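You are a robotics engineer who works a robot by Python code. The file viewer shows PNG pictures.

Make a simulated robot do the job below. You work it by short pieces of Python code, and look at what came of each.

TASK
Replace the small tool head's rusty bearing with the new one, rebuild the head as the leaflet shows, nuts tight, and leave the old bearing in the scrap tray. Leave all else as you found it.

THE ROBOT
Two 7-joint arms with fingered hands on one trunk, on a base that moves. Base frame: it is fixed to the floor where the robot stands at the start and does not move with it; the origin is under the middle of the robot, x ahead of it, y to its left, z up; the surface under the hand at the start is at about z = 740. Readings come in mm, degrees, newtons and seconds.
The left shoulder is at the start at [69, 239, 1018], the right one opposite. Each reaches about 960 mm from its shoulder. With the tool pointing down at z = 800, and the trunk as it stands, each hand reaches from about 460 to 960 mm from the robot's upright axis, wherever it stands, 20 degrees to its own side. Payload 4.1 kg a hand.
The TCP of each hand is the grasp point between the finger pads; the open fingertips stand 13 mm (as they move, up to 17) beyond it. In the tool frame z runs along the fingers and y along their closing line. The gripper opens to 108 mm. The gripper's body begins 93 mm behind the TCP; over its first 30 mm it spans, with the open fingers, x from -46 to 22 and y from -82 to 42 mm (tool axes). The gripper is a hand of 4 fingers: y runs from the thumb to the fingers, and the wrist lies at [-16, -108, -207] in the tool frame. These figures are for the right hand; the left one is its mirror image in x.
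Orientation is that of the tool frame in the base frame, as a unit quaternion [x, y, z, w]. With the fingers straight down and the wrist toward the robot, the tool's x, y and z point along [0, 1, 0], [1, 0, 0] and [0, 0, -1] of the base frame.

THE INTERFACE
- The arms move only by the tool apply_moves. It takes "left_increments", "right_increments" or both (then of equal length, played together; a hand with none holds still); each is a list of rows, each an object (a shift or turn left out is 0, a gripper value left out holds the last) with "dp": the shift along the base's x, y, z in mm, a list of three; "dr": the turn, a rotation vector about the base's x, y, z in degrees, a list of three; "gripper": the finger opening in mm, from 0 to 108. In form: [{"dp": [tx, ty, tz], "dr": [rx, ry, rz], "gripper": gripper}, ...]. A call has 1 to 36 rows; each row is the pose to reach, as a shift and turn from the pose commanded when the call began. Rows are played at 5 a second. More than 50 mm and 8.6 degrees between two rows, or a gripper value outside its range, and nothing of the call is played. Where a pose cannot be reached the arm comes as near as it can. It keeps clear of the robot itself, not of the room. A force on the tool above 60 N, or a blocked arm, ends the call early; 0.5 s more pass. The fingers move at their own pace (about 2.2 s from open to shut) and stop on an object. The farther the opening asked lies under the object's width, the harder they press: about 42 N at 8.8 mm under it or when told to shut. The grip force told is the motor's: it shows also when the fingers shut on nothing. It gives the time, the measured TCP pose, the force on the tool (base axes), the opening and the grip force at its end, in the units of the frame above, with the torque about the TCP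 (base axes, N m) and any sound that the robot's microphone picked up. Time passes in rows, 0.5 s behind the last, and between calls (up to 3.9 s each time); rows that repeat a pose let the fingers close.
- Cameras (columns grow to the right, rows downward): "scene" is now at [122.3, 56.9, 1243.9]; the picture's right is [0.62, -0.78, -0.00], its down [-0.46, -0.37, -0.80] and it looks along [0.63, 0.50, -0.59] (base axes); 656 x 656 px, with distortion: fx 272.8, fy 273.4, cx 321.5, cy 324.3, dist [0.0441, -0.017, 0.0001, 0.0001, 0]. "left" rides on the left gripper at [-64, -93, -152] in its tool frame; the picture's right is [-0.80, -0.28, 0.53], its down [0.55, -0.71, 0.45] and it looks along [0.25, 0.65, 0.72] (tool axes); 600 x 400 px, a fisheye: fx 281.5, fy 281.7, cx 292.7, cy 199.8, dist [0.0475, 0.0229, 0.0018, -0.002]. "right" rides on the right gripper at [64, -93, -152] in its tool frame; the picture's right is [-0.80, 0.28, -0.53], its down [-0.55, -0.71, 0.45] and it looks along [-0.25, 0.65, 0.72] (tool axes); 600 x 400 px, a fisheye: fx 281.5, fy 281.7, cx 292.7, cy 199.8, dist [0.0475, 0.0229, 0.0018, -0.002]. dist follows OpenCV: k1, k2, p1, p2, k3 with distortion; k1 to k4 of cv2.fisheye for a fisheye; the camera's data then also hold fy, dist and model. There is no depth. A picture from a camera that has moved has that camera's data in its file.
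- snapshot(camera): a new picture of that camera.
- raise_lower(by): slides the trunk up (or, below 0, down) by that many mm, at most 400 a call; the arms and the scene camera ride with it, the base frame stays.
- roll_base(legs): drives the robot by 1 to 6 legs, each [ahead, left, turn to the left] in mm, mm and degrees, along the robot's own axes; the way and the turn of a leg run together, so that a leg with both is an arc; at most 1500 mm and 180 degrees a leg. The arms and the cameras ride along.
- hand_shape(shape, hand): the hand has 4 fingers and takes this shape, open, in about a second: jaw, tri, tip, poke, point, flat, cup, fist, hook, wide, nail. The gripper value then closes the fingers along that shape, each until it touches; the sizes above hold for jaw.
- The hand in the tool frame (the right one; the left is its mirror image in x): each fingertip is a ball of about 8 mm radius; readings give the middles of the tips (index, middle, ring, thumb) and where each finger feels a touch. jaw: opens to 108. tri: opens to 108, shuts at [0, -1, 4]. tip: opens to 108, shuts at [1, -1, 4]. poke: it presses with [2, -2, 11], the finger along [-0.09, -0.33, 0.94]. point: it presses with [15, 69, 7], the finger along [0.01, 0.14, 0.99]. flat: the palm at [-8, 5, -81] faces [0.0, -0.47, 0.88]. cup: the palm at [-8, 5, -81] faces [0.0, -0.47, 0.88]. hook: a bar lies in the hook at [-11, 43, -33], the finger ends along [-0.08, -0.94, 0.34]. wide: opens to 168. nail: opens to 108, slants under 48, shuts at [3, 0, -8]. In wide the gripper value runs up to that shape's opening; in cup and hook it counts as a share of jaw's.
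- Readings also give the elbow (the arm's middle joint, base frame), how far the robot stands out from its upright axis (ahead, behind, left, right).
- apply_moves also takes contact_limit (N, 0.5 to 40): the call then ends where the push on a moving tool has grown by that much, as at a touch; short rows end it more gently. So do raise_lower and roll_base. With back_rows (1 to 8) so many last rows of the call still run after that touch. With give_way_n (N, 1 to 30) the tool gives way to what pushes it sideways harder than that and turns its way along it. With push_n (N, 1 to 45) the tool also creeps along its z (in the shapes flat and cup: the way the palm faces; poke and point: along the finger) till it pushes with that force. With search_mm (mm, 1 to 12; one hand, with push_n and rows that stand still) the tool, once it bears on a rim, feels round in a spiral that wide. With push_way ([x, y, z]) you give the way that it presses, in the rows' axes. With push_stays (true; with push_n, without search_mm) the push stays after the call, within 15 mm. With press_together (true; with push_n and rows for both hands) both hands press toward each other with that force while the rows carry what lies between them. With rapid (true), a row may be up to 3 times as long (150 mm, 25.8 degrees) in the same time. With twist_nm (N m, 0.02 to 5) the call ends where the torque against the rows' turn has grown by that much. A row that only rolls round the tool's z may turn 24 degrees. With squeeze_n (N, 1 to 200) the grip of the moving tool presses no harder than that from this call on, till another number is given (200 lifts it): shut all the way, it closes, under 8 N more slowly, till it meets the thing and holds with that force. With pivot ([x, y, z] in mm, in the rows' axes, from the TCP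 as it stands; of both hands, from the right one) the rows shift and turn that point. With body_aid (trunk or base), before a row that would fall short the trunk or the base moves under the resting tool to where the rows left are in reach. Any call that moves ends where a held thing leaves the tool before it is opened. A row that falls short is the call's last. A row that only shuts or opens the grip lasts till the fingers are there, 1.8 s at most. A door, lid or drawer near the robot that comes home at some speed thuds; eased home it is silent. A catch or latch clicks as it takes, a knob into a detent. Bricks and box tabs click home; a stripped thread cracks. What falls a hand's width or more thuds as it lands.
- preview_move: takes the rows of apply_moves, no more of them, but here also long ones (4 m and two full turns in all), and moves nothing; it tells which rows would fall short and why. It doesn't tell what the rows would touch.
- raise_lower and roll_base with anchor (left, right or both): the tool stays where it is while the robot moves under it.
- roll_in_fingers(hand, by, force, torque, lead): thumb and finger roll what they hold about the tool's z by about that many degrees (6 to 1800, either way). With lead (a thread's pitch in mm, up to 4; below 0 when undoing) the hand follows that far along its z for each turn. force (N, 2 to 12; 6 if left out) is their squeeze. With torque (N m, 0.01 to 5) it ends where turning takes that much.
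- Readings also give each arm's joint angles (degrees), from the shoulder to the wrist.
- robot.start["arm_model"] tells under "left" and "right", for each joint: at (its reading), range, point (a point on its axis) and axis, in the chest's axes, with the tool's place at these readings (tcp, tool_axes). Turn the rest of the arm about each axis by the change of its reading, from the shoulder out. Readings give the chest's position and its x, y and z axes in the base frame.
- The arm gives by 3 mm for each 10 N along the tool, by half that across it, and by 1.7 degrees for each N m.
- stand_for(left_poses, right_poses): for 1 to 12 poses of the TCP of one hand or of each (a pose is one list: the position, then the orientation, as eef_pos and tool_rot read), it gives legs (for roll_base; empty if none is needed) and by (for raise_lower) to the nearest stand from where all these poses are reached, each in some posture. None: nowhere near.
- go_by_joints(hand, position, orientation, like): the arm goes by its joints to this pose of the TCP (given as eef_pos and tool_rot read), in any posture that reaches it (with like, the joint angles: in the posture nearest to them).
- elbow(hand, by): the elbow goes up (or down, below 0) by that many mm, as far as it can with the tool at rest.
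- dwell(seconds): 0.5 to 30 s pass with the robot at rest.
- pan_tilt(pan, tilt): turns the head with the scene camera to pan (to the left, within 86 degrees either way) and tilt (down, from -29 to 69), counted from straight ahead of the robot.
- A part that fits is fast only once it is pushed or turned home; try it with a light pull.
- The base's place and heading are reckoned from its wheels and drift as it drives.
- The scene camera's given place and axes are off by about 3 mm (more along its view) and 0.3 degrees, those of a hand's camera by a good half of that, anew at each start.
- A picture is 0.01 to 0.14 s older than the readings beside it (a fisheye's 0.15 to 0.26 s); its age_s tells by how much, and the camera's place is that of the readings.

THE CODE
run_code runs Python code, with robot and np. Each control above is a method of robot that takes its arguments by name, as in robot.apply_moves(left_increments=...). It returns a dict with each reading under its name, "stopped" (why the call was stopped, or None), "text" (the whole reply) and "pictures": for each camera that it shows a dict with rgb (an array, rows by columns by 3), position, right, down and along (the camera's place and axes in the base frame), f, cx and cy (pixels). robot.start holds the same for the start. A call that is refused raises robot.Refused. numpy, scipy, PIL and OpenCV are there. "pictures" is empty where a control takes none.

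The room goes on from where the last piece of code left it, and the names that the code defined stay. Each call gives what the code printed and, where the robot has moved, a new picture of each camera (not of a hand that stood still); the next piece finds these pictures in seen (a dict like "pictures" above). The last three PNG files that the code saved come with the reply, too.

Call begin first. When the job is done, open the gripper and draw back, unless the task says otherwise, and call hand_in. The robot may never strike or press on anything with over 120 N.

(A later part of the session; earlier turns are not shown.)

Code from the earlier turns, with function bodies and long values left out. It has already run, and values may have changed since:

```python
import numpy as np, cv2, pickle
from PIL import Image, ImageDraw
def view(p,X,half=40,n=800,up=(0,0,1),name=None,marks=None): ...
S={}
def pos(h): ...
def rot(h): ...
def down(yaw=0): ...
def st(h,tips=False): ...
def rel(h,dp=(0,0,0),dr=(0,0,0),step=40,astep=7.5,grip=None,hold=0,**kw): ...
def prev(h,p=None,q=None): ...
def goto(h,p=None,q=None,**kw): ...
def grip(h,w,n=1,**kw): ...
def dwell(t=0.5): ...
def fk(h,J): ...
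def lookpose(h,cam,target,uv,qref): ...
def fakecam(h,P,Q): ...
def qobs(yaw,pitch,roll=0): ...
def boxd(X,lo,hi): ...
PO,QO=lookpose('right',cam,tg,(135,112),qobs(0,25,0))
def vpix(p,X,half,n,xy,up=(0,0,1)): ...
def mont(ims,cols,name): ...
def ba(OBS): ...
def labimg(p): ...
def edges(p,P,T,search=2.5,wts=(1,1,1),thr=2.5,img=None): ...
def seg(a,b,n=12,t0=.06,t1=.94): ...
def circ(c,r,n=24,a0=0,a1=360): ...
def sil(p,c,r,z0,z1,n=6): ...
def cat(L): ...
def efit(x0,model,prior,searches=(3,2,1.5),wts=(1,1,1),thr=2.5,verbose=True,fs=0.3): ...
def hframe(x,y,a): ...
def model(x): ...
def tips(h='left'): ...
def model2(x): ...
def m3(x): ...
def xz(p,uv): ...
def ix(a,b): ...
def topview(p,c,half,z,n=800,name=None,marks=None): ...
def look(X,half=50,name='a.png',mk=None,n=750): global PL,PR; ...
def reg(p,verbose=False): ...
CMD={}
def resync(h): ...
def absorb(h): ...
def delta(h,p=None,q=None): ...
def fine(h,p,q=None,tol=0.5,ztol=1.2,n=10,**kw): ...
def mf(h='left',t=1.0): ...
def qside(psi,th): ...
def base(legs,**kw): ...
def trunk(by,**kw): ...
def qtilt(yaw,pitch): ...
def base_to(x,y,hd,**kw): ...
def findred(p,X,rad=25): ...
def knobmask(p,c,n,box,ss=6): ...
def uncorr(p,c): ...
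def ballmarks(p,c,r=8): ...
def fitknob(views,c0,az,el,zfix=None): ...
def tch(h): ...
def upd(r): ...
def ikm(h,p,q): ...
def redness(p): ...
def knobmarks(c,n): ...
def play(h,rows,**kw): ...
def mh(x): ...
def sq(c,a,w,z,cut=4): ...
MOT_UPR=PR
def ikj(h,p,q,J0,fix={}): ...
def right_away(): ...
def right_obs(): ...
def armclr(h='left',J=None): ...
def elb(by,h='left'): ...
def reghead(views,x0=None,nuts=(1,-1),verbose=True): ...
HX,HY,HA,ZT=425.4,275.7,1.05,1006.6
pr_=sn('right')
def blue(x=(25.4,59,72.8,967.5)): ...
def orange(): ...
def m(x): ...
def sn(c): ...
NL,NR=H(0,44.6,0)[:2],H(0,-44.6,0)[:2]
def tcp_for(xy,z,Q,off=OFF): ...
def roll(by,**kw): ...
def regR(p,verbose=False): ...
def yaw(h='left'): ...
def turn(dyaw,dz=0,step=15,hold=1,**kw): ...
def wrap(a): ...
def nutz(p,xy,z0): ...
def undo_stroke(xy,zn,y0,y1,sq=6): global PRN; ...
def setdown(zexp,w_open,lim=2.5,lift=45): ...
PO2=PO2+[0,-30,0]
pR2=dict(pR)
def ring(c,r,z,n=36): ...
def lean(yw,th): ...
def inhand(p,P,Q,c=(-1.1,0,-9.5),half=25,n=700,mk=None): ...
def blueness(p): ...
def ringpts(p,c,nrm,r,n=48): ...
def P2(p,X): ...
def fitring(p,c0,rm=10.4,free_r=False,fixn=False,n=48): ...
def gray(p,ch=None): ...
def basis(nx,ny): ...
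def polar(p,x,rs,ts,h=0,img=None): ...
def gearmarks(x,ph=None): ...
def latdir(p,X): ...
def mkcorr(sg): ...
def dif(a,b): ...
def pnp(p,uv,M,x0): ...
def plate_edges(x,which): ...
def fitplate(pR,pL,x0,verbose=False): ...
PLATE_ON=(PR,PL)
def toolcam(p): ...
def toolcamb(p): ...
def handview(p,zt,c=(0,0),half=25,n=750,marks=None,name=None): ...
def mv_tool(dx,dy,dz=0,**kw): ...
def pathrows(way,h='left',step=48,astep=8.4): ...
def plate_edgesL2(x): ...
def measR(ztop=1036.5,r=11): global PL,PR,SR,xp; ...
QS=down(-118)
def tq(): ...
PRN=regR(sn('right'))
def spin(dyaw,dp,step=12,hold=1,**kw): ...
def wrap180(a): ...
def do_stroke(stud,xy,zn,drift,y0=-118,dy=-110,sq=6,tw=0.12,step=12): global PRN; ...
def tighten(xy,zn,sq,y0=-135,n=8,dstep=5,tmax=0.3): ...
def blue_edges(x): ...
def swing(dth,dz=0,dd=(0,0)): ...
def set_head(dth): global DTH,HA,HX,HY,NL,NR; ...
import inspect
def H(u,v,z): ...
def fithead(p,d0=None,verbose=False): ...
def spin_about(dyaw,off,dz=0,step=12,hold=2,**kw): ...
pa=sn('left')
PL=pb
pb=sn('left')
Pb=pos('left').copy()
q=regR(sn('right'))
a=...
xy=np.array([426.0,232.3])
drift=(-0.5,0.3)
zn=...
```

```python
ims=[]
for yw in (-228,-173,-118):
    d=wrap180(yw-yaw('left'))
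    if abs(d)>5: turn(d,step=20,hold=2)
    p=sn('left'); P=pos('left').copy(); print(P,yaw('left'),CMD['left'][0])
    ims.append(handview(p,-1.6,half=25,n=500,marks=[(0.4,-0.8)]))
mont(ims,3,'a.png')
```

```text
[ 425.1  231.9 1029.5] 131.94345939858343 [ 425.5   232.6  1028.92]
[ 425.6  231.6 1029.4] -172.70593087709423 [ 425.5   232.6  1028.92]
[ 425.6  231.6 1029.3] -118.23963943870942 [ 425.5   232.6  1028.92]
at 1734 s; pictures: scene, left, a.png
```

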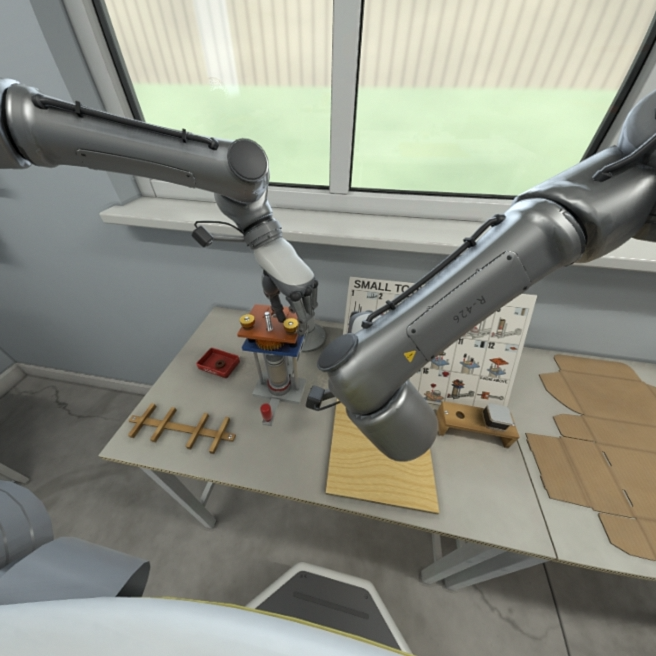

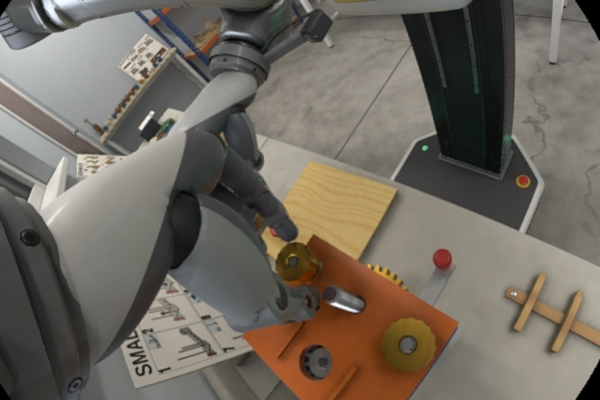

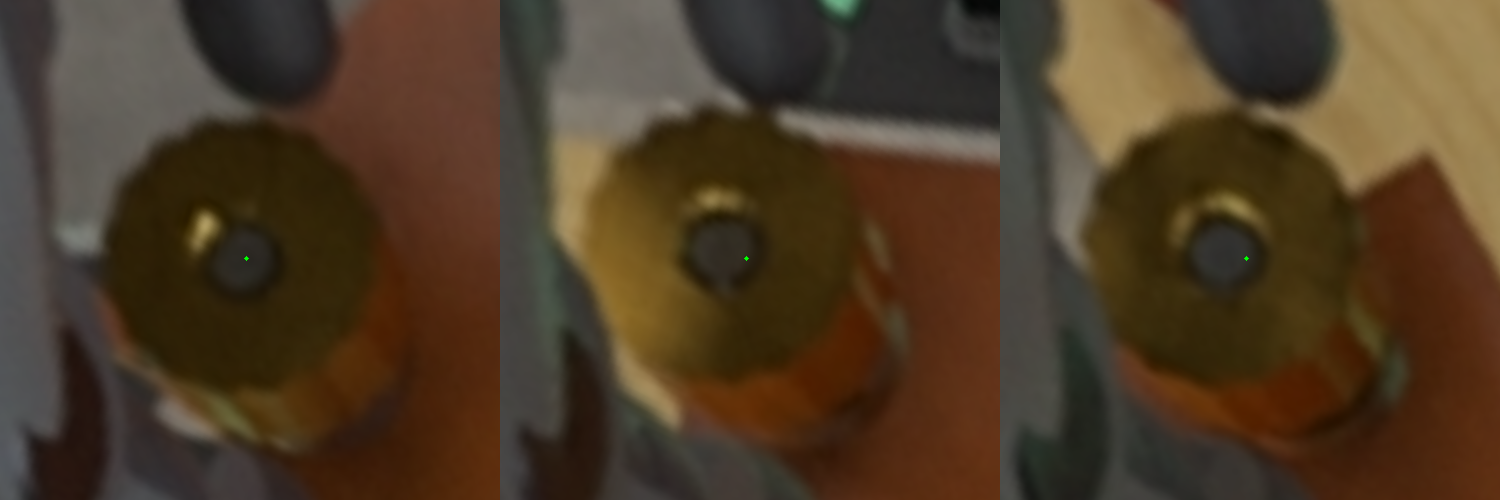

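```python
set_head(-0.05); print(NR)
xy=np.array([427.2,231.3]); drift=(-1.9,0.5)
for k in range(4):
    z,stp=do_stroke(NR,xy,zn,drift); zl=nutz(PRN,NL,1026.0); print('   rel',round(z-zl,2),'shift',PRN['shift'])
    zn=0.5*(zn-0.38)+0.5*(z-zl+1026.5)
    if stp: break
look(np.array([*NR,1025]),half=30,mk=[np.array([*NR,1030])])
```

```text
[426.18 231.32]
z 1030.53 yaw 132 F0 [-0.22 -0.39  0.1 ] F1 [ 1.2 -1.2  0.1] Tz 0.02 w 25.4 touch z [3.9, 3.3] 
   rel 3.93 shift [-0.92 -0.59 -0.03]
z 1030.26 yaw 132 F0 [-0.04  0.01  0.18] F1 [-0.2 -0.5 -0.1] Tz 0.03 w 22.6 touch z [4.3, 3.3] 
   rel 3.56 shift [-1.48 -1.77  0.42]
z 1029.82 yaw 131 F0 [-0.51 -0.83  0.04] F1 [-3.1 -0.9  0. ] Tz 0.07 w 21.7 touch z [4.1, 3.0] 
   rel 3.15 shift [-1.43 -1.95  0.33]
z 1029.43 yaw 132 F0 [-0.1  -0.21  0.25] F1 [-2.9  0.7  0.3] Tz 0.02 w 23.3 touch z [4.4, 3.0] 
   rel 2.78 shift [-1.07 -1.84  0.26]
at 1765 s; pictures: scene, left, a.png
```

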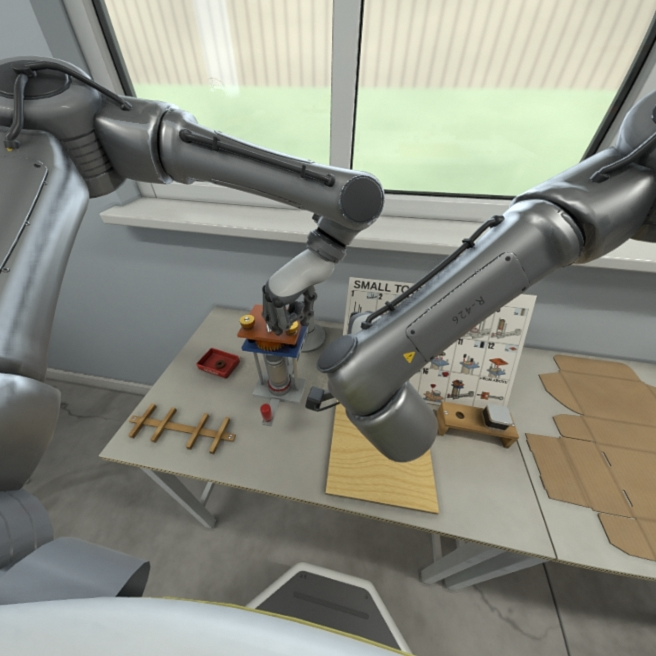

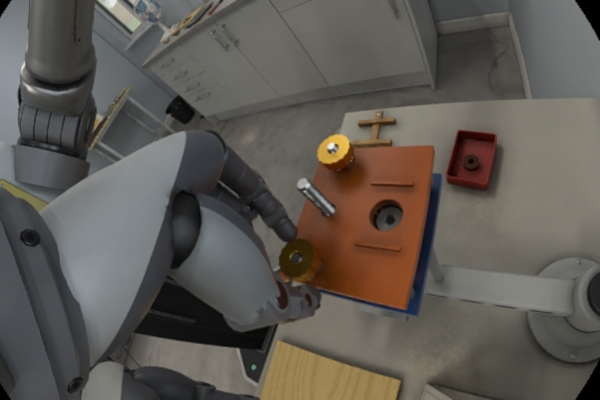

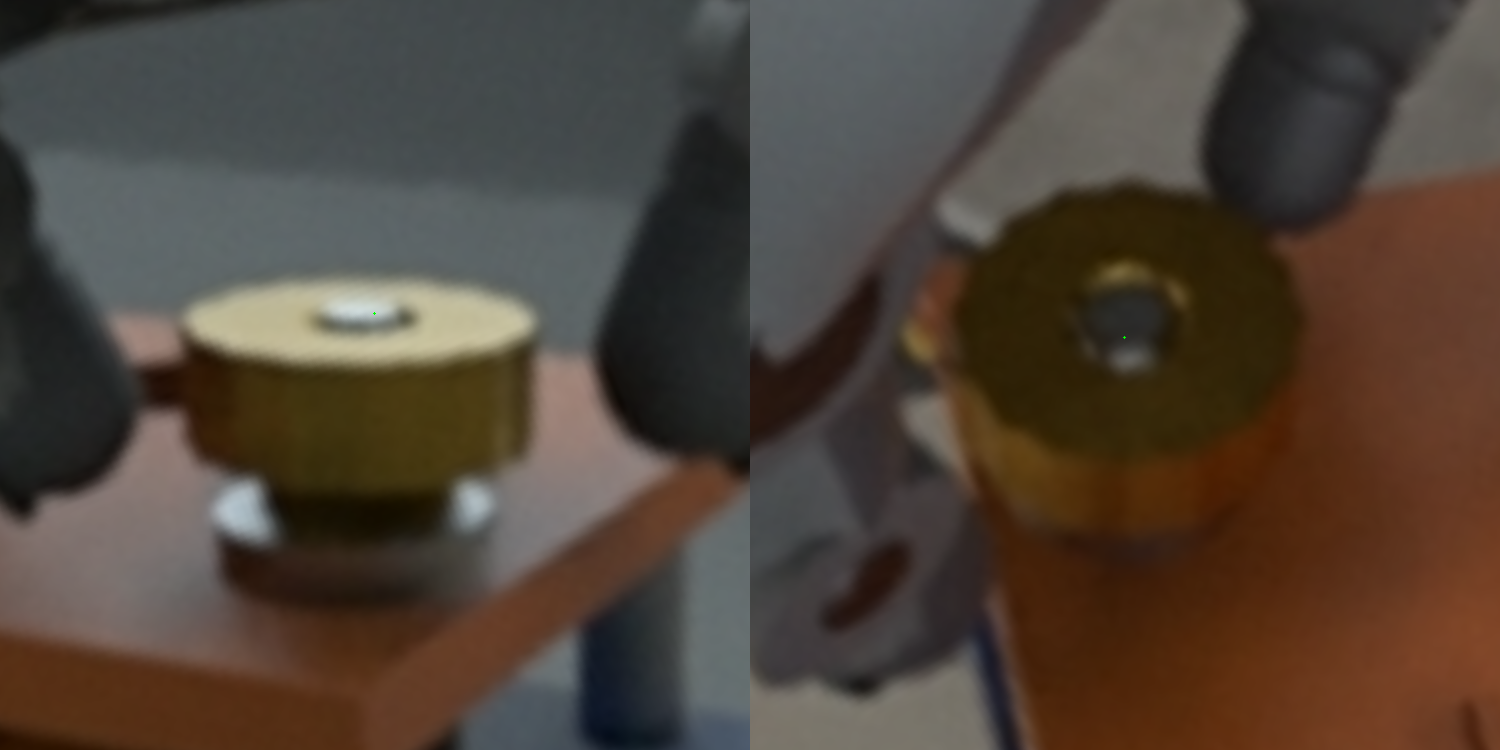

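```python
set_head(-0.3)
xy=np.array([426.7,232.0]); drift=(-1.8,0.6)
for k in range(5):
    z,stp=do_stroke(NR,xy,zn,drift); zl=nutz(PRN,NL,1026.0); print('   rel',round(z-zl,2),'shift',PRN['shift'])
    zn=0.5*(zn-0.38)+0.5*(z-zl+1026.5)
    if stp: break
look(np.array([*NR,1022]),half=30,mk=[np.array([*NR,1030])])
```

```text
z 1029.23 yaw 132 F0 [ 0.38  0.37 -0.1 ] F1 [ 2.7 -0.1 -0.4] Tz 0.05 w 23.0 touch z [4.5, 3.1] 
   rel 2.44 shift [-1.27 -1.18  0.46]
z 1028.63 yaw 132 F0 [ 0.09 -0.15 -0.15] F1 [-4.7 -1.6  1.1] Tz 0.03 w 19.9 touch z [3.8, 3.0] 
   rel 2.05 shift [-0.65 -1.89  0.06]
z 1028.39 yaw 132 F0 [ 0.31 -0.07  0.1 ] F1 [-1.4 -0.8  0. ] Tz 0.01 w 24.4 touch z [4.6, 2.9] 
   rel 1.77 shift [-0.5  -1.36  0.08]
z 1028.11 yaw 132 F0 [ 0.27 -0.55  0.22] F1 [-0.6 -1.   1.2] Tz 0.08 w 20.0 touch z [5.0, 4.0] 
   rel 1.53 shift [-0.36 -1.22  0.03]
z 1028.29 yaw 132 F0 [ 0.63  0.52 -0.1 ] F1 [ 3.5 -0.2 -0.1] Tz 0.10 w 24.0 touch z [3.2, 3.2] 
   rel 1.39 shift [-0.83 -0.84  0.42]
at 1813 s; pictures: scene, a.png
```

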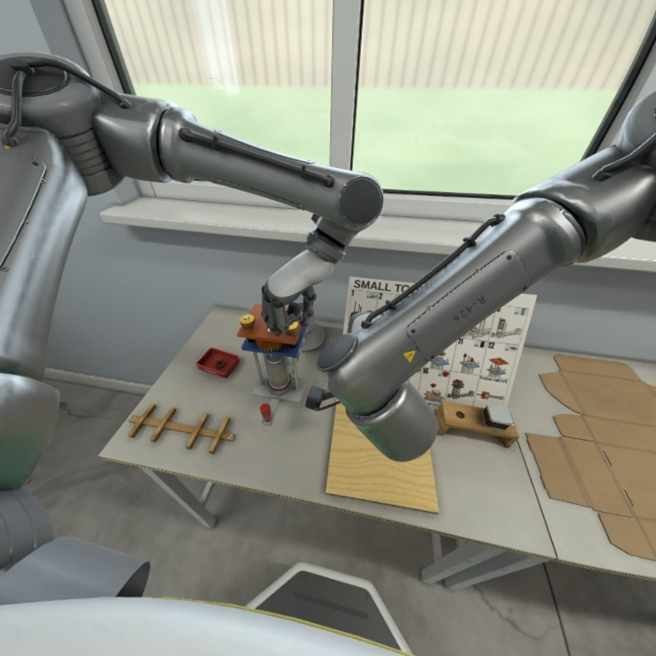

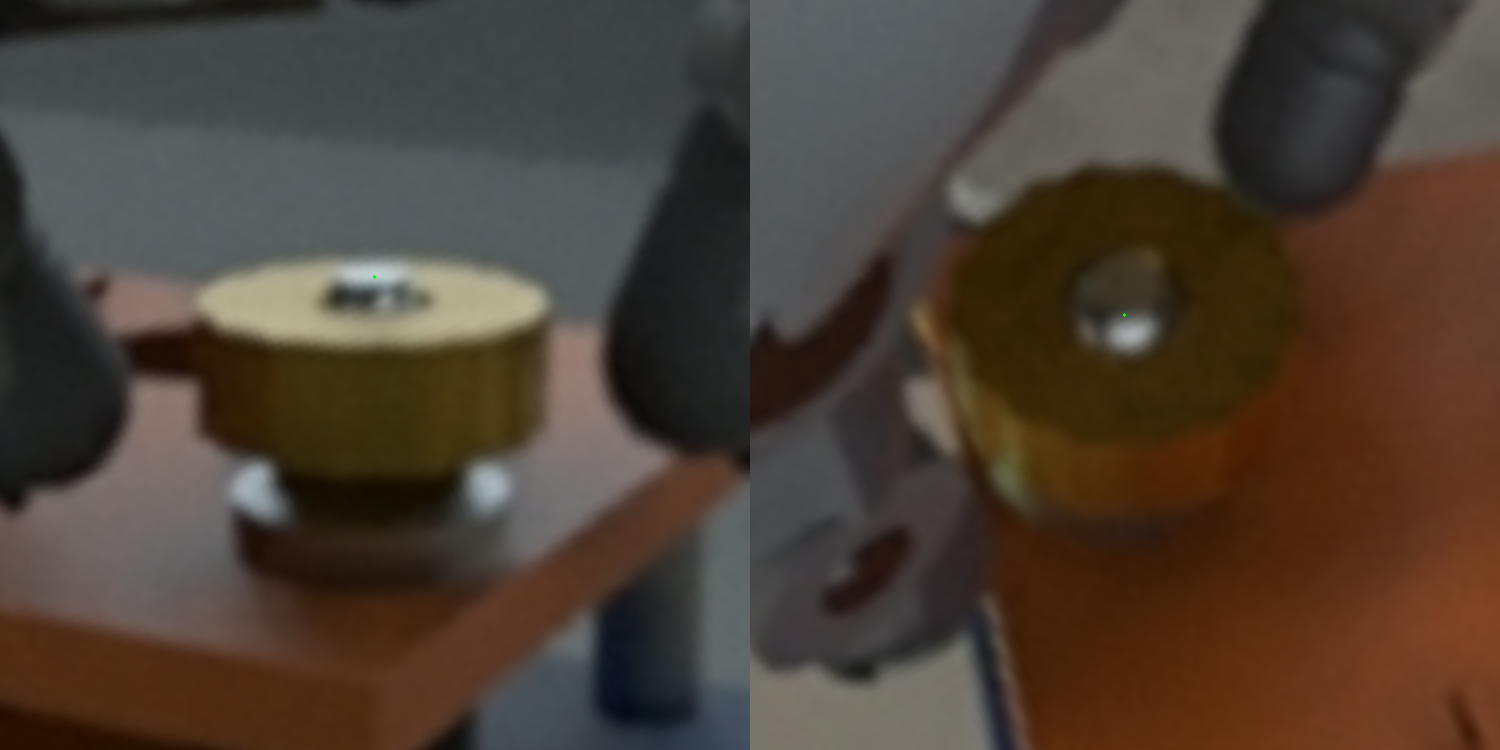

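```python
def probe(xy,zn,sq,y0=-125,n=6,dstep=8,tmax=0.2,fmax=4,drift=(0,0)):
    back=wrap180(y0-yaw('left'))
    if abs(back)>20: turn(back,step=20,hold=0)
    fine('left',np.array([xy[0],xy[1],zn-1.6]),down(y0),tol=0.6,n=3)
    p0=sn('left')
    grip('left',0,n=3,squeeze_n=sq); print('grip',S['left_gripper_width'],S['left_mean force'],tq(),tch('left'))
    pics=[p0,sn('left')]
    for k in range(n):
        spin(-dstep,(drift[0],drift[1],-0.03),hold=3)
        T=tq(); F=S['left_mean force']; print('yaw %.1f'%yaw('left'),'Tz %.2f'%T[2],'F',F,'w',S['left_gripper_width'],'gf',S['left_gripper_force'],tch('left'))
        if T[2]>tmax or np.hypot(F[0],F[1])>fmax: break
    pics.append(sn('left'))
    return pics
pics=probe(np.array([426.5,231.8]),1027.9,6)
grip('left',36,n=2)
mont([handview(p,-1.6,half=25,n=500,marks=[(0.4,-0.8)]) for p in pics],3,'a.png')
```

```text
grip 21.2 [0.5, 0.53, 0.3] [ 0.02 -0.03  0.02] [[-2.5, 14.7, 4.0], [-0.1, -12.8, 4.7]]
yaw -132.8 Tz 0.01 F [0.96, -0.66, 1.39] w 21.5 gf 6.7 [[-1.2, 15.3, 3.8], [-0.7, -12.5, 3.8]]
yaw -140.9 Tz 0.07 F [0.5, 1.22, 1.11] w 23.0 gf 5.8 [[0.8, 14.3, 4.1], [-0.1, -12.9, 2.5]]
yaw -148.9 Tz 0.08 F [0.13, 0.1, 0.04] w 21.5 gf 6.2 [[-0.9, 13.9, 4.4], [0.6, -12.1, 2.9]]
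yaw -156.7 Tz 0.10 F [0.7, 1.76, -0.08] w 22.2 gf 5.7 [[-0.9, 13.7, 4.4], [0.7, -13.0, 2.6]]
yaw -164.7 Tz 0.11 F [-0.05, 0.37, -0.04] w 21.4 gf 5.8 [[-0.6, 15.1, 4.3], [1.9, -12.1, 3.4]]
yaw -173.0 Tz 0.08 F [-0.42, -0.07, 0.18] w 22.6 gf 5.6 [[-1.0, 15.2, 3.3], [1.9, -12.1, 3.0]]
at 1829 s; pictures: scene, left, a.png
```

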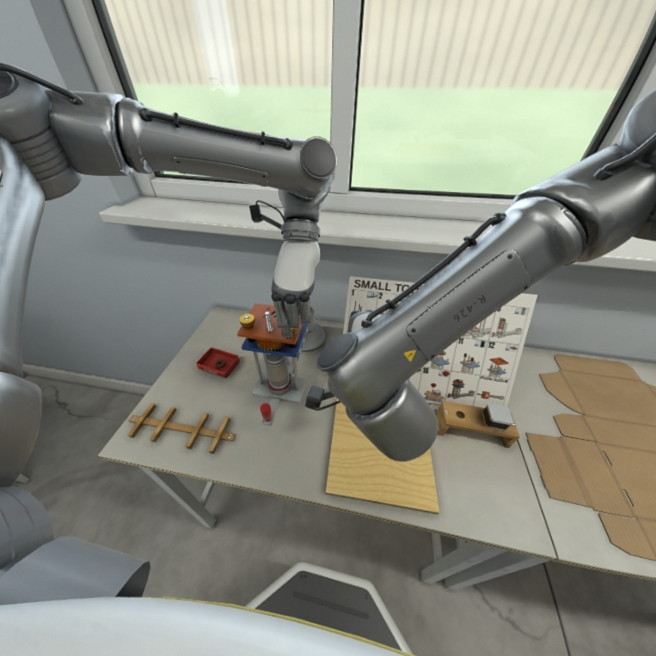

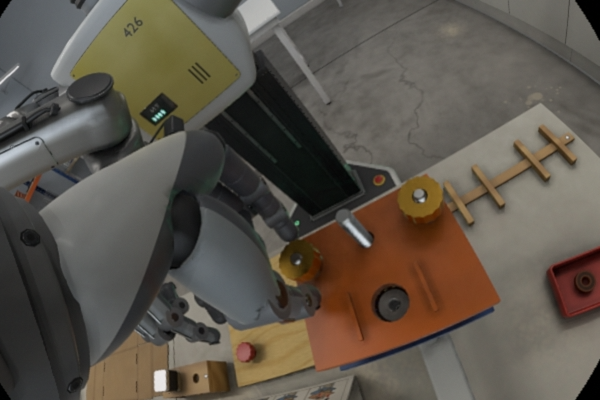

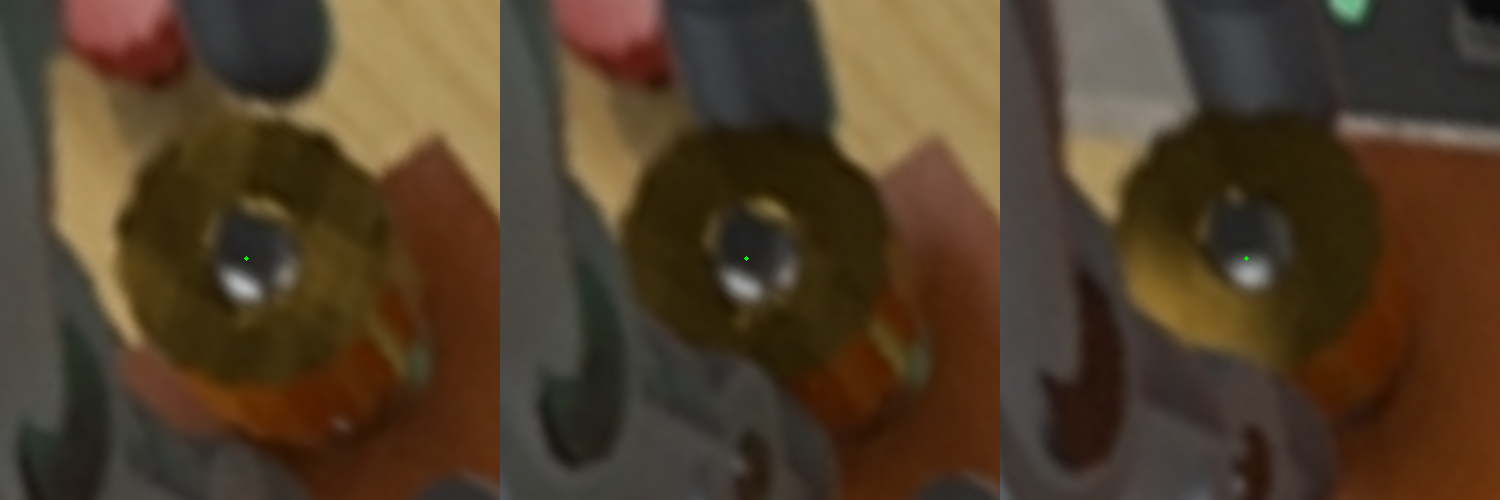

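```python
rel('left',(0,0,50))
ps=[sn('right') for _ in range(4)]
p=dict(ps[0]); p['rgb']=np.mean([x['rgb'].astype(float) for x in ps],0).clip(0,255).astype(np.uint8)
q=regR(p); print(q['shift'],nutz(q,NR,1028),nutz(q,NL,1026.5))
def boost(im,g=0.6):
    a=np.asarray(im).astype(float)/255; return Image.fromarray((a**g*255).astype(np.uint8))
def mk(xy): return list(ring(xy,13.9,1026.5,12))+list(ring(xy,11,1010.6,12))
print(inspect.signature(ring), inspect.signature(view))
a=boost(view(q,np.array([*NL,1015]),25,750)); b=boost(view(q,np.array([*NR,1015]),25,750))
mont([a,b],2,'a.png')
boost(view(q,np.array([HX+10,HY,1000]),85,1100)).save('b.png')
```

```text
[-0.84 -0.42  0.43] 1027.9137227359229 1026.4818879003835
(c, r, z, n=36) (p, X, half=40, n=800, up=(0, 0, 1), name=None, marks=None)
at 1830 s; pictures: scene, left, a.png, b.png
```

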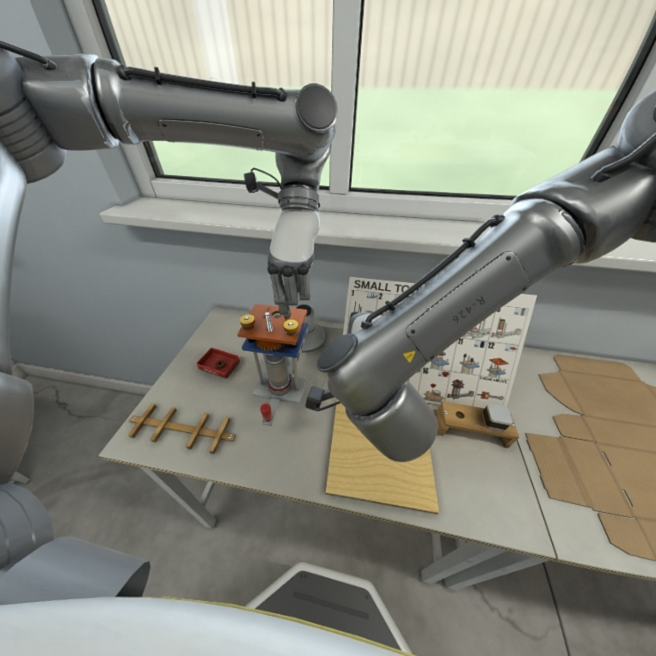

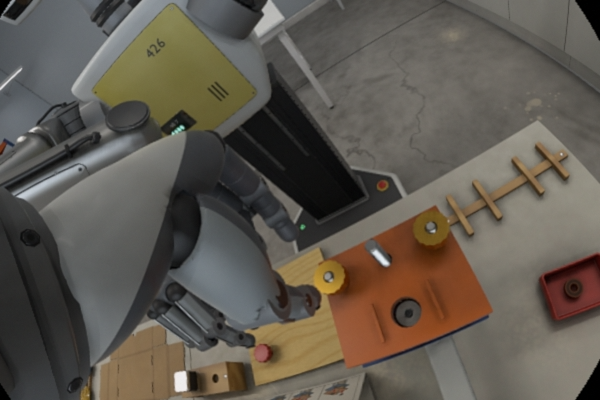

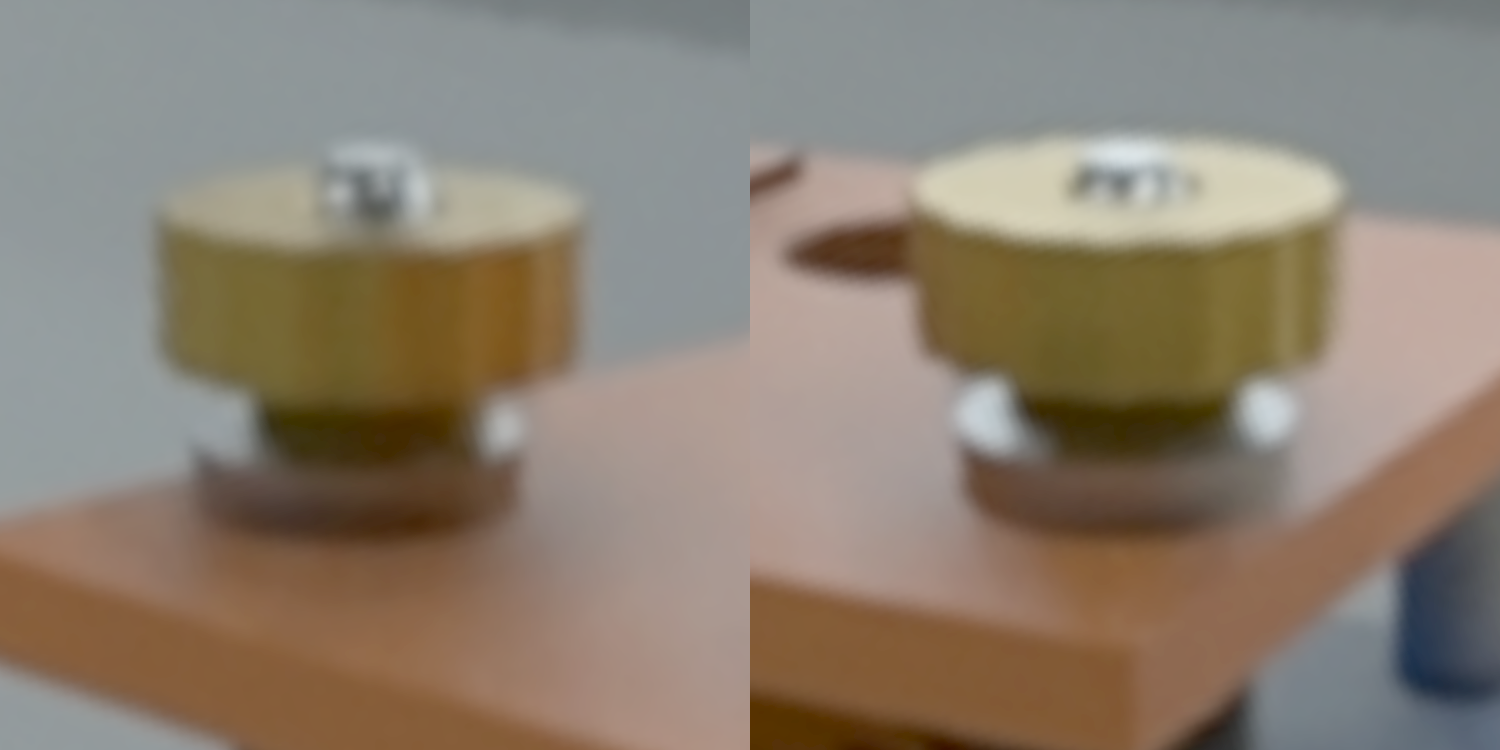

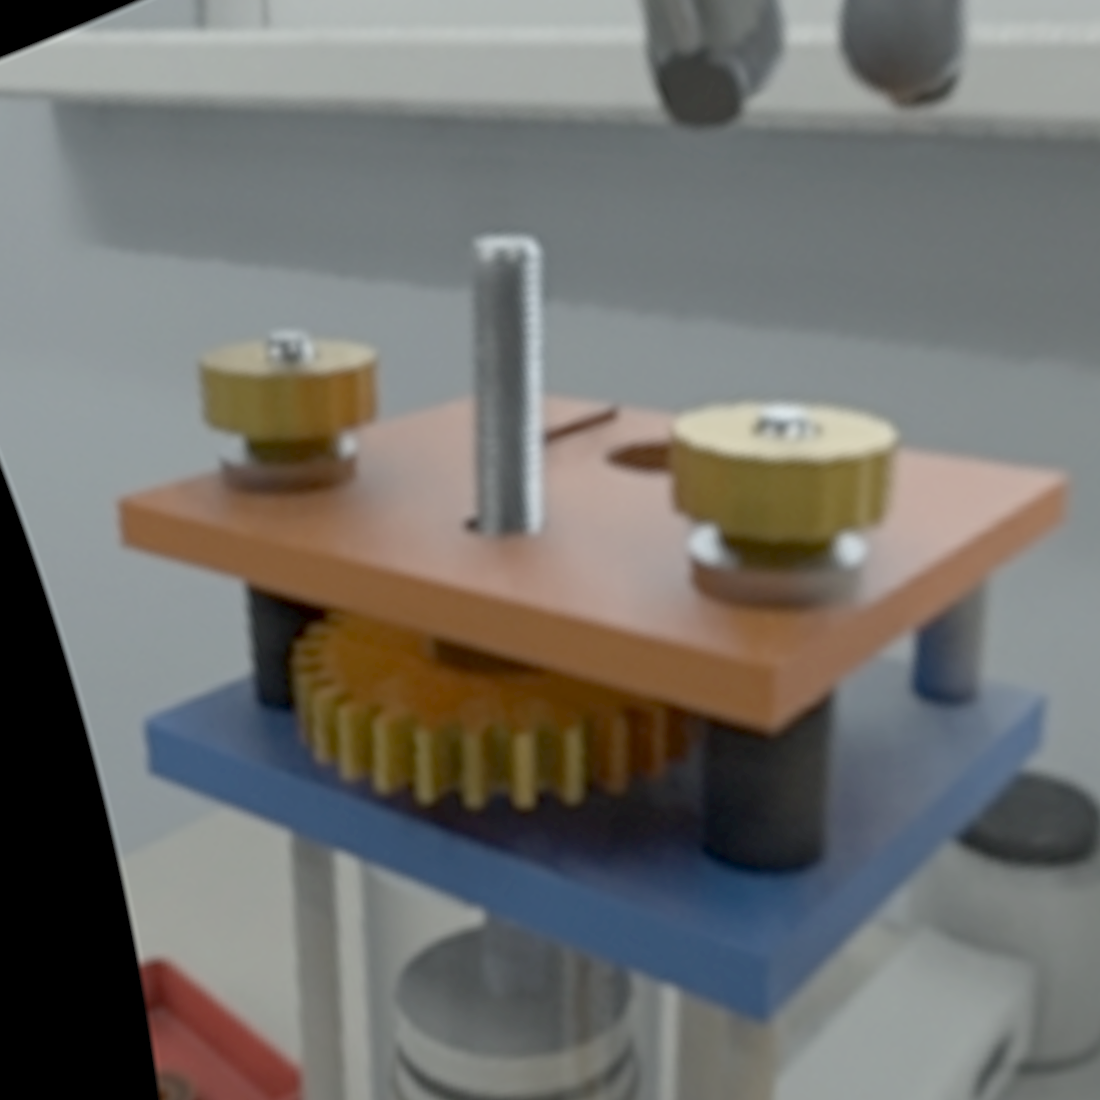

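```python
PNOW=q
L=[]
for k,v in list(globals().items()):
    if isinstance(v,dict) and 'rgb' in v and 'position' in v:
        L.append((k,np.round(v['position'],0).tolist(),v['rgb'].shape[:2]))
    elif isinstance(v,(list,tuple)) and len(v) and isinstance(v[0],dict) and 'rgb' in v[0]:
        L.append((k+'[%d]'%len(v),np.round(v[0]['position'],0).tolist(),v[0]['rgb'].shape[:2]))
    elif isinstance(v,dict) and len(v) and all(isinstance(x,dict) and 'rgb' in x for x in v.values()):
        L.append((k+'{%s}'%list(v.keys())[:12],None,None))
for l in L: print(l)
import os; print(os.listdir('.'))
```

```text
("seen{['scene', 'right', 'left']}", None, None)
('p', [261.0, 142.0, 1075.0], (400, 600))
('s0', [122.0, 57.0, 1244.0], (656, 656))
('l0', [319.0, 449.0, 1252.0], (400, 600))
('r0', [475.0, 104.0, 1235.0], (400, 600))
('s1', [138.0, -5.0, 1238.0], (656, 656))
('pl1', [382.0, 17.0, 1014.0], (400, 600))
('pl2', [414.0, -162.0, 1034.0], (400, 600))
('L1', [350.0, 347.0, 1282.0], (400, 600))
('R1', [262.0, 146.0, 1097.0], (400, 600))
('S1', [66.0, 98.0, 1365.0], (656, 656))
('VR[2]', [262.0, 146.0, 1097.0], (400, 600))
('VL[4]', [350.0, 347.0, 1282.0], (400, 600))
('pr', [537.0, 267.0, 1214.0], (400, 600))
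('l', [282.0, 322.0, 1196.0], (400, 600))
('T1', [459.0, 472.0, 1116.0], (400, 600))
('TS', [66.0, 98.0, 1366.0], (656, 656))
('PR', [261.0, 142.0, 1075.0], (400, 600))
('PL', [534.0, 210.0, 1179.0], (400, 600))
('SA', [-11.0, 162.0, 1360.0], (656, 656))
('SB', [-11.0, -1.0, 1360.0], (656, 656))
('s', [65.0, 100.0, 1360.0], (656, 656))
('K0', [-887.0, 989.0, 556.0], (400, 600))
('KS', [-897.0, 792.0, 746.0], (656, 656))
('KL', [-1234.0, 948.0, 664.0], (400, 600))
('K1', [-962.0, 1169.0, 275.0], (400, 600))
('K2', [-984.0, 1202.0, 182.0], (400, 600))
('K3', [-998.0, 1266.0, 281.0], (400, 600))
('K4', [-1007.0, 1280.0, 226.0], (400, 600))
('vs[2]', [329.0, 94.0, 982.0], (400, 600))
('KU[5]', [-889.0, 991.0, 554.0], (400, 600))
('K5', [-1011.0, 1283.0, 173.0], (400, 600))
('K6', [-1012.0, 1284.0, 192.0], (400, 600))
('KC[7]', [-890.0, 989.0, 553.0], (400, 600))
('K7', [-1014.0, 1335.0, 197.0], (400, 600))
('K8', [-1023.0, 1344.0, 183.0], (400, 600))
('K9', [-1023.0, 1344.0, 183.0], (400, 600))
('A0', [-988.0, 1220.0, 199.0], (400, 600))
('A1', [-988.0, 1220.0, 199.0], (400, 600))
('A2', [276.0, 2.0, 934.0], (400, 600))
('A3', [276.0, 2.0, 934.0], (400, 600))
('B1', [329.0, 94.0, 982.0], (400, 600))
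('B2', [379.0, 181.0, 908.0], (400, 600))
('B3', [372.0, 163.0, 866.0], (400, 600))
('B4', [372.0, 163.0, 866.0], (400, 600))
('B5', [371.0, 162.0, 873.0], (400, 600))
('B6', [300.0, -9.0, 945.0], (400, 600))
('S6', [64.0, 100.0, 1366.0], (656, 656))
('B7', [283.0, -19.0, 1008.0], (400, 600))
('C1', [301.0, -31.0, 1030.0], (400, 600))
('C2', [357.0, -148.0, 1014.0], (400, 600))
('V2', [385.0, 358.0, 1266.0], (400, 600))
('MOT_PIC', [405.0, 366.0, 1191.0], (400, 600))
('MOT_PICR', [263.0, 169.0, 1072.0], (400, 600))
('MOT_UPR', [263.0, 169.0, 1072.0], (400, 600))
('MOT_UPL', [403.0, 366.0, 1229.0], (400, 600))
('TOPL', [404.0, 364.0, 1280.0], (400, 600))
('D1', [383.0, -127.0, 1045.0], (400, 600))
('C2c', [357.0, -148.0, 1014.0], (400, 600))
('D2', [284.0, -397.0, 1093.0], (400, 600))
('D3', [284.0, -397.0, 1093.0], (400, 600))
('MOT_BP', [385.0, -131.0, 980.0], (400, 600))
('D4', [385.0, -130.0, 1049.0], (400, 600))
('W[4]', [363.0, 303.0, 1263.0], (400, 600))
('pr_', [263.0, 172.0, 1072.0], (400, 600))
('N0', [262.0, 172.0, 1073.0], (400, 600))
('N0r', [263.0, 172.0, 1073.0], (400, 600))
('N1', [532.0, 410.0, 1007.0], (400, 600))
('N2', [571.0, 371.0, 965.0], (400, 600))
('PRN', [260.0, 141.0, 1075.0], (400, 600))
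('E1', [328.0, 652.0, 944.0], (400, 600))
('E2', [328.0, 652.0, 951.0], (400, 600))
('E3', [327.0, 587.0, 953.0], (400, 600))
('pR', [255.0, 150.0, 1070.0], (400, 600))
('pR2', [261.0, 169.0, 1070.0], (400, 600))
('F1', [509.0, 624.0, 935.0], (400, 600))
('F2', [523.0, 543.0, 938.0], (400, 600))
('PL_BEFORE[2]', [536.0, 351.0, 1159.0], (400, 600))
('PL_GRIP[2]', [538.0, 351.0, 1160.0], (400, 600))
('PLATE_UP[4]', [538.0, 351.0, 1209.0], (400, 600))
('H1', [402.0, 567.0, 976.0], (400, 600))
('H2', [384.0, 335.0, 1235.0], (400, 600))
('H3', [381.0, 292.0, 1224.0], (400, 600))
('H4', [261.0, 141.0, 1073.0], (400, 600))
('GEAR_PICS[3]', [384.0, 335.0, 1235.0], (400, 600))
('pL', [460.0, 567.0, 1008.0], (400, 600))
('GP_before', [507.0, 623.0, 907.0], (400, 600))
('GP_open', [507.0, 622.0, 908.0], (400, 600))
('GP_up', [507.0, 624.0, 956.0], (400, 600))
('pR4', [260.0, 141.0, 1074.0], (400, 600))
('r_', [260.0, 141.0, 1074.0], (400, 600))
('N3', [584.0, 396.0, 896.0], (400, 600))
('N4', [526.0, 415.0, 921.0], (400, 600))
('N5', [587.0, 419.0, 930.0], (400, 600))
('N6', [584.0, 421.0, 914.0], (400, 600))
('N7', [584.0, 418.0, 925.0], (400, 600))
('pLo', [507.0, 234.0, 1190.0], (400, 600))
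('pRo', [261.0, 142.0, 1075.0], (400, 600))
('N8', [584.0, 421.0, 906.0], (400, 600))
('N9', [584.0, 421.0, 912.0], (400, 600))
('N10', [584.0, 418.0, 925.0], (400, 600))
('BEAR_PICS[2]', [261.0, 142.0, 1074.0], (400, 600))
('GQ1', [509.0, 620.0, 929.0], (400, 600))
('GQ2', [509.0, 621.0, 935.0], (400, 600))
('GQ3', [512.0, 622.0, 913.0], (400, 600))
('GQ4', [510.0, 620.0, 944.0], (400, 600))
('GQ5', [506.0, 705.0, 952.0], (400, 600))
('GQ6', [545.0, 583.0, 953.0], (400, 600))
('GQ7', [507.0, 622.0, 908.0], (400, 600))
('GQ8', [507.0, 622.0, 908.0], (400, 600))
('GQ9', [507.0, 623.0, 923.0], (400, 600))
('raw', [265.0, 143.0, 1072.0], (400, 600))
('PP1', [400.0, 566.0, 940.0], (400, 600))
('PP2', [400.0, 567.0, 915.0], (400, 600))
('PP3', [402.0, 568.0, 914.0], (400, 600))
('PP4', [403.0, 569.0, 934.0], (400, 600))
('PP5', [401.0, 568.0, 919.0], (400, 600))
('PP6', [400.0, 569.0, 912.0], (400, 600))
('PP7', [402.0, 568.0, 912.0], (400, 600))
('PP8', [400.0, 569.0, 921.0], (400, 600))
('PLATE_ON[2]', [262.0, 142.0, 1075.0], (400, 600))
('tc', [-65.0, -91.0, -154.0], (400, 600))
('W1', [320.0, 639.0, 922.0], (400, 600))
('W2', [320.0, 642.0, 908.0], (400, 600))
('W3', [320.0, 574.0, 909.0], (400, 600))
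('W4', [320.0, 572.0, 931.0], (400, 600))
('W3b', [508.0, 620.0, 897.0], (400, 600))
('q', [260.0, 141.0, 1075.0], (400, 600))
('pics[3]', [424.0, 344.0, 1181.0], (400, 600))
('pl', [320.0, 642.0, 908.0], (400, 600))
('p1', [321.0, 641.0, 907.0], (400, 600))
('p2', [319.0, 639.0, 932.0], (400, 600))
('pa', [535.0, 215.0, 1182.0], (400, 600))
('pb', [409.0, 340.0, 1183.0], (400, 600))
('ps[4]', [261.0, 142.0, 1075.0], (400, 600))
('PNOW', [260.0, 141.0, 1075.0], (400, 600))
['now.json', '.link', 'lib3.py', '.new', 'a.png', 'lib4.py', '.mark', 'c.png', '.shown', 'lib6.py', 'lib.py', 'lib2.py', 'printed.txt', 'lib5.py', 'lib7.py', 'pics', 'b.png']
at 1830 s; pictures: none, as the robot has not moved
```

```python
set_head(0)
for nm,pp in [('MOT_UPR',MOT_UPR),('pr_',pr_),('pR2',pR2),('PLATE_ON',PLATE_ON[0])]:
    qq=regR(pp); 
    x,sd=fitplate(pp,None,[HX,HY,1006.6,0,0,HA])
    print(nm,qq['shift'],'nuts',round(nutz(qq,NR,1027),2),round(nutz(qq,NL,1026.5),2),'plate',np.round(x,2),np.round(sd,2))
qo=regR(MOT_UPR); a0=boost(view(qo,np.array([*NL,1015]),25,500)); b0=boost(view(qo,np.array([*NR,1015]),25,500))
set_head(-0.3)
x,sd=fitplate(p,None,[HX,HY,1006.6,0,0,HA]); print('now',np.round(x,2),np.round(sd,2))
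a=boost(view(q,np.array([*NL,1015]),25,500)); b=boost(view(q,np.array([*NR,1015]),25,500))
mont([a0,b0,a,b],2,'a.png')
```

```text
MOT_UPR [-0.32  0.47 -0.62] nuts 1026.72 1026.64 plate [ 426.89  276.11 1005.89    1.08    0.23   -0.65] [0.26 0.15 0.2  0.11 0.12 0.25]
pr_ [-0.42  0.77  0.25] nuts 1026.89 1026.58 plate [ 426.93  276.11 1005.96    1.09    0.13   -0.68] [0.26 0.15 0.21 0.11 0.11 0.26]
pR2 [-0.44  0.37 -0.21] nuts 1025.87 1026.0 plate [ 425.79  276.78 1005.44    0.33    0.22   -0.72] [0.27 0.16 0.21 0.12 0.12 0.24]
PLATE_ON [-0.57 -0.77 -1.58] nuts 1027.65 1027.38 plate [ 428.12  277.32 1006.      0.5     0.24    0.02] [0.28 0.24 0.19 0.15 0.11 0.18]
now [ 426.51  277.99 1006.47    0.97   -0.44   -0.36] [0.27 0.2  0.18 0.1  0.11 0.17]
at 1830 s; pictures: a.png
```

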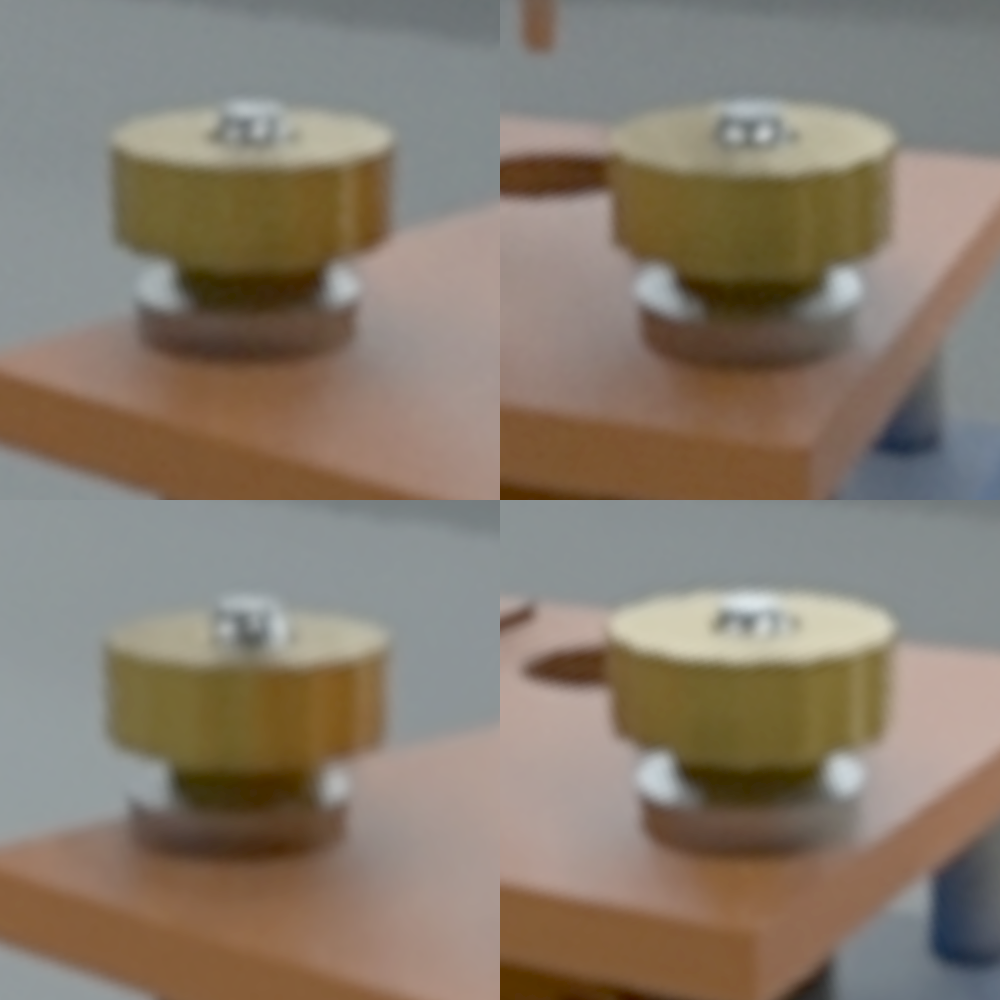

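```python
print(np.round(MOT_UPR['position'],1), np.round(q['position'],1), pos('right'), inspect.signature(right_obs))
def gridv(pp,xy,half=16,n=640):
    im=np.array(boost(view(pp,np.array([*xy,1022]),half,n),0.75))
    s=n/(2*half)
    for k in range(-15,16):
        y=int(n/2-k*s); im[y,:8 if k%5 else 20]=(0,255,0); im[y,n//2-2:n//2+2]=(255,0,0)
    return Image.fromarray(im)
set_head(0); ims=[gridv(qo,NL),gridv(qo,NR)]
set_head(-0.3); ims+=[gridv(q,NL),gridv(q,NR)]
mont(ims,2,'a.png')
```

```text
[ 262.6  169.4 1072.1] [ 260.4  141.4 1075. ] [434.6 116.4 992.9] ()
at 1830 s; pictures: a.png
```

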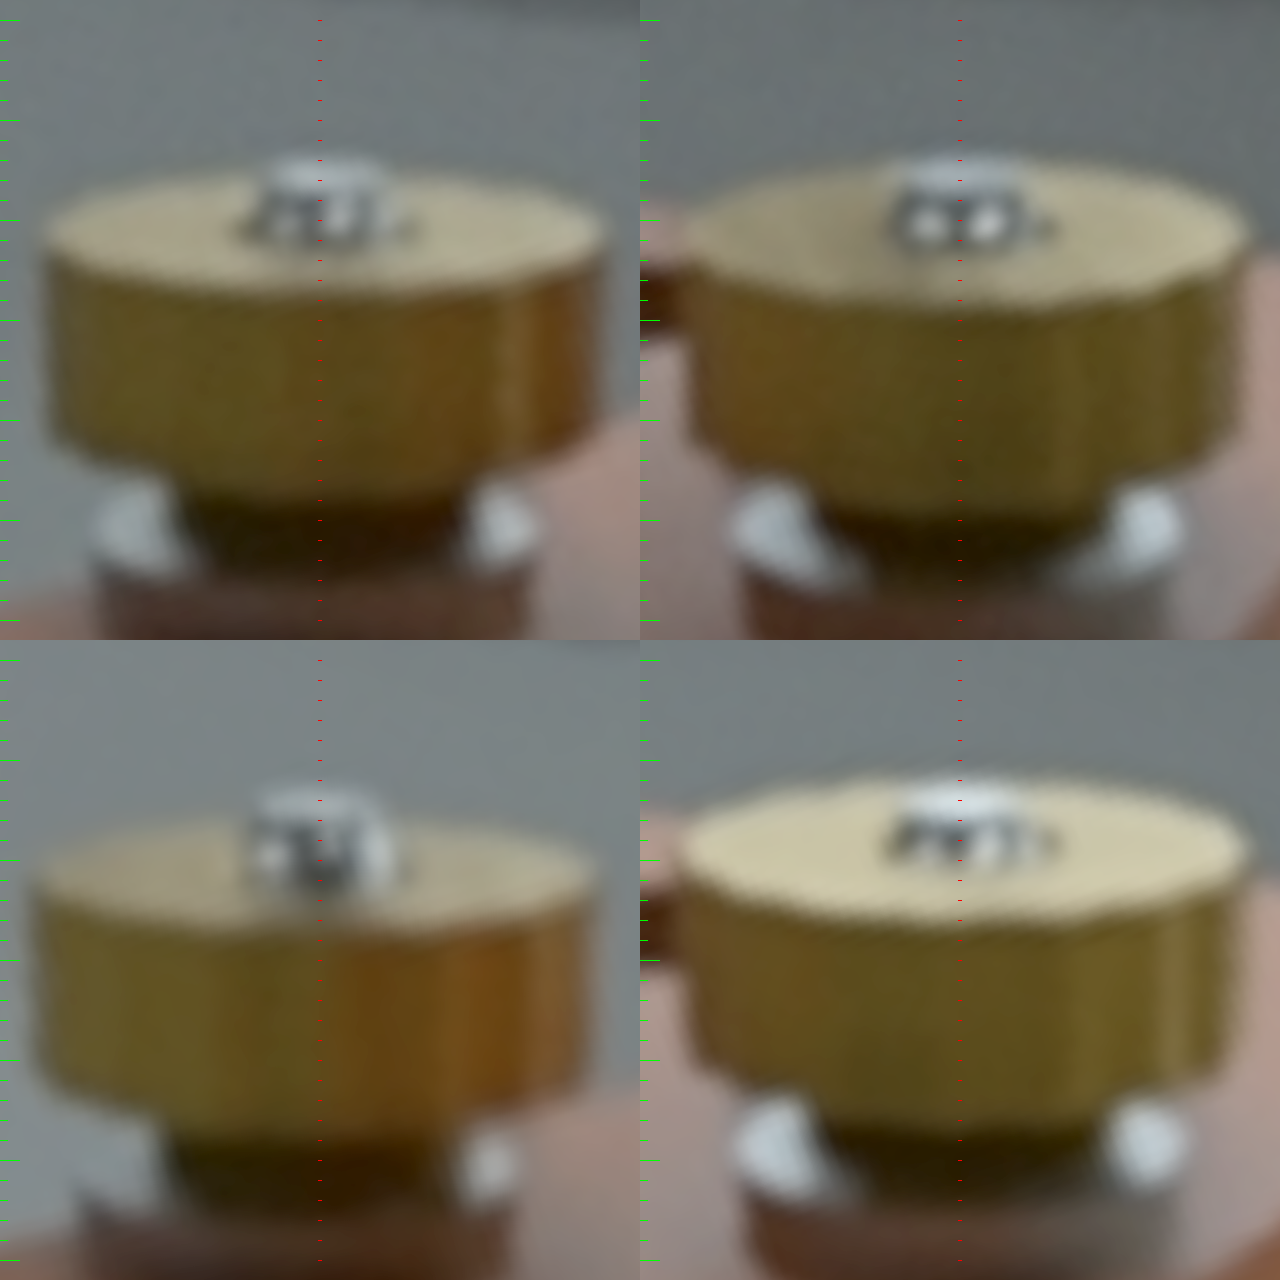

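```python
print(rot('right').as_matrix().round(2), CMD['right'][0], PO2)
print(prev('right',np.array(PO2)+[0,0,-78],QO)[:300])
goto('right',np.array(PO2)+[0,0,-78],QO,step=15,hold=2,contact_limit=4); st('right')
def avgsn(c,n=4):
    ps=[sn(c) for _ in range(n)]; p=dict(ps[0]); p['rgb']=np.mean([x['rgb'].astype(float) for x in ps],0).clip(0,255).astype(np.uint8); return p
PLOW=avgsn('right'); print(PLOW['position'])
boost(view(PLOW,np.array([HX+5,HY,998]),75,1400),0.55).crop((0,330,1400,1080)).save('a.png')
```

```text
[[-0.16  0.82  0.55]
 [ 0.98  0.06  0.2 ]
 [ 0.13  0.57 -0.81]] [434.2  115.85 991.76] [434.35 115.68 991.34]
every row is in reach
right fingertips at the last pose, as now bent (base frame): [[447.0, 118.0, 918.0], [404.0, 96.0, 952.0], [399.0, 76.0, 955.0], [424.0, 115.0, 904.0]]
right t 1833.5 pos [433.8 117.6 914.5] rpy [  9.24 -34.7    4.18] F [-0.2, 0.9, -0.3] T [0.01, -0.03, 0.0] w 10.3 gf 0.0 stop: None
   > left_mean force: [0.3, 0.36, -0.23]
   > right_mean force: [0.18, 0.13, 0.0]
   > right joints allow a turn about the tool's z of: [90.0, -20.0]
[262.77 141.   994.1 ]
at 1834 s; pictures: scene, right, a.png
```

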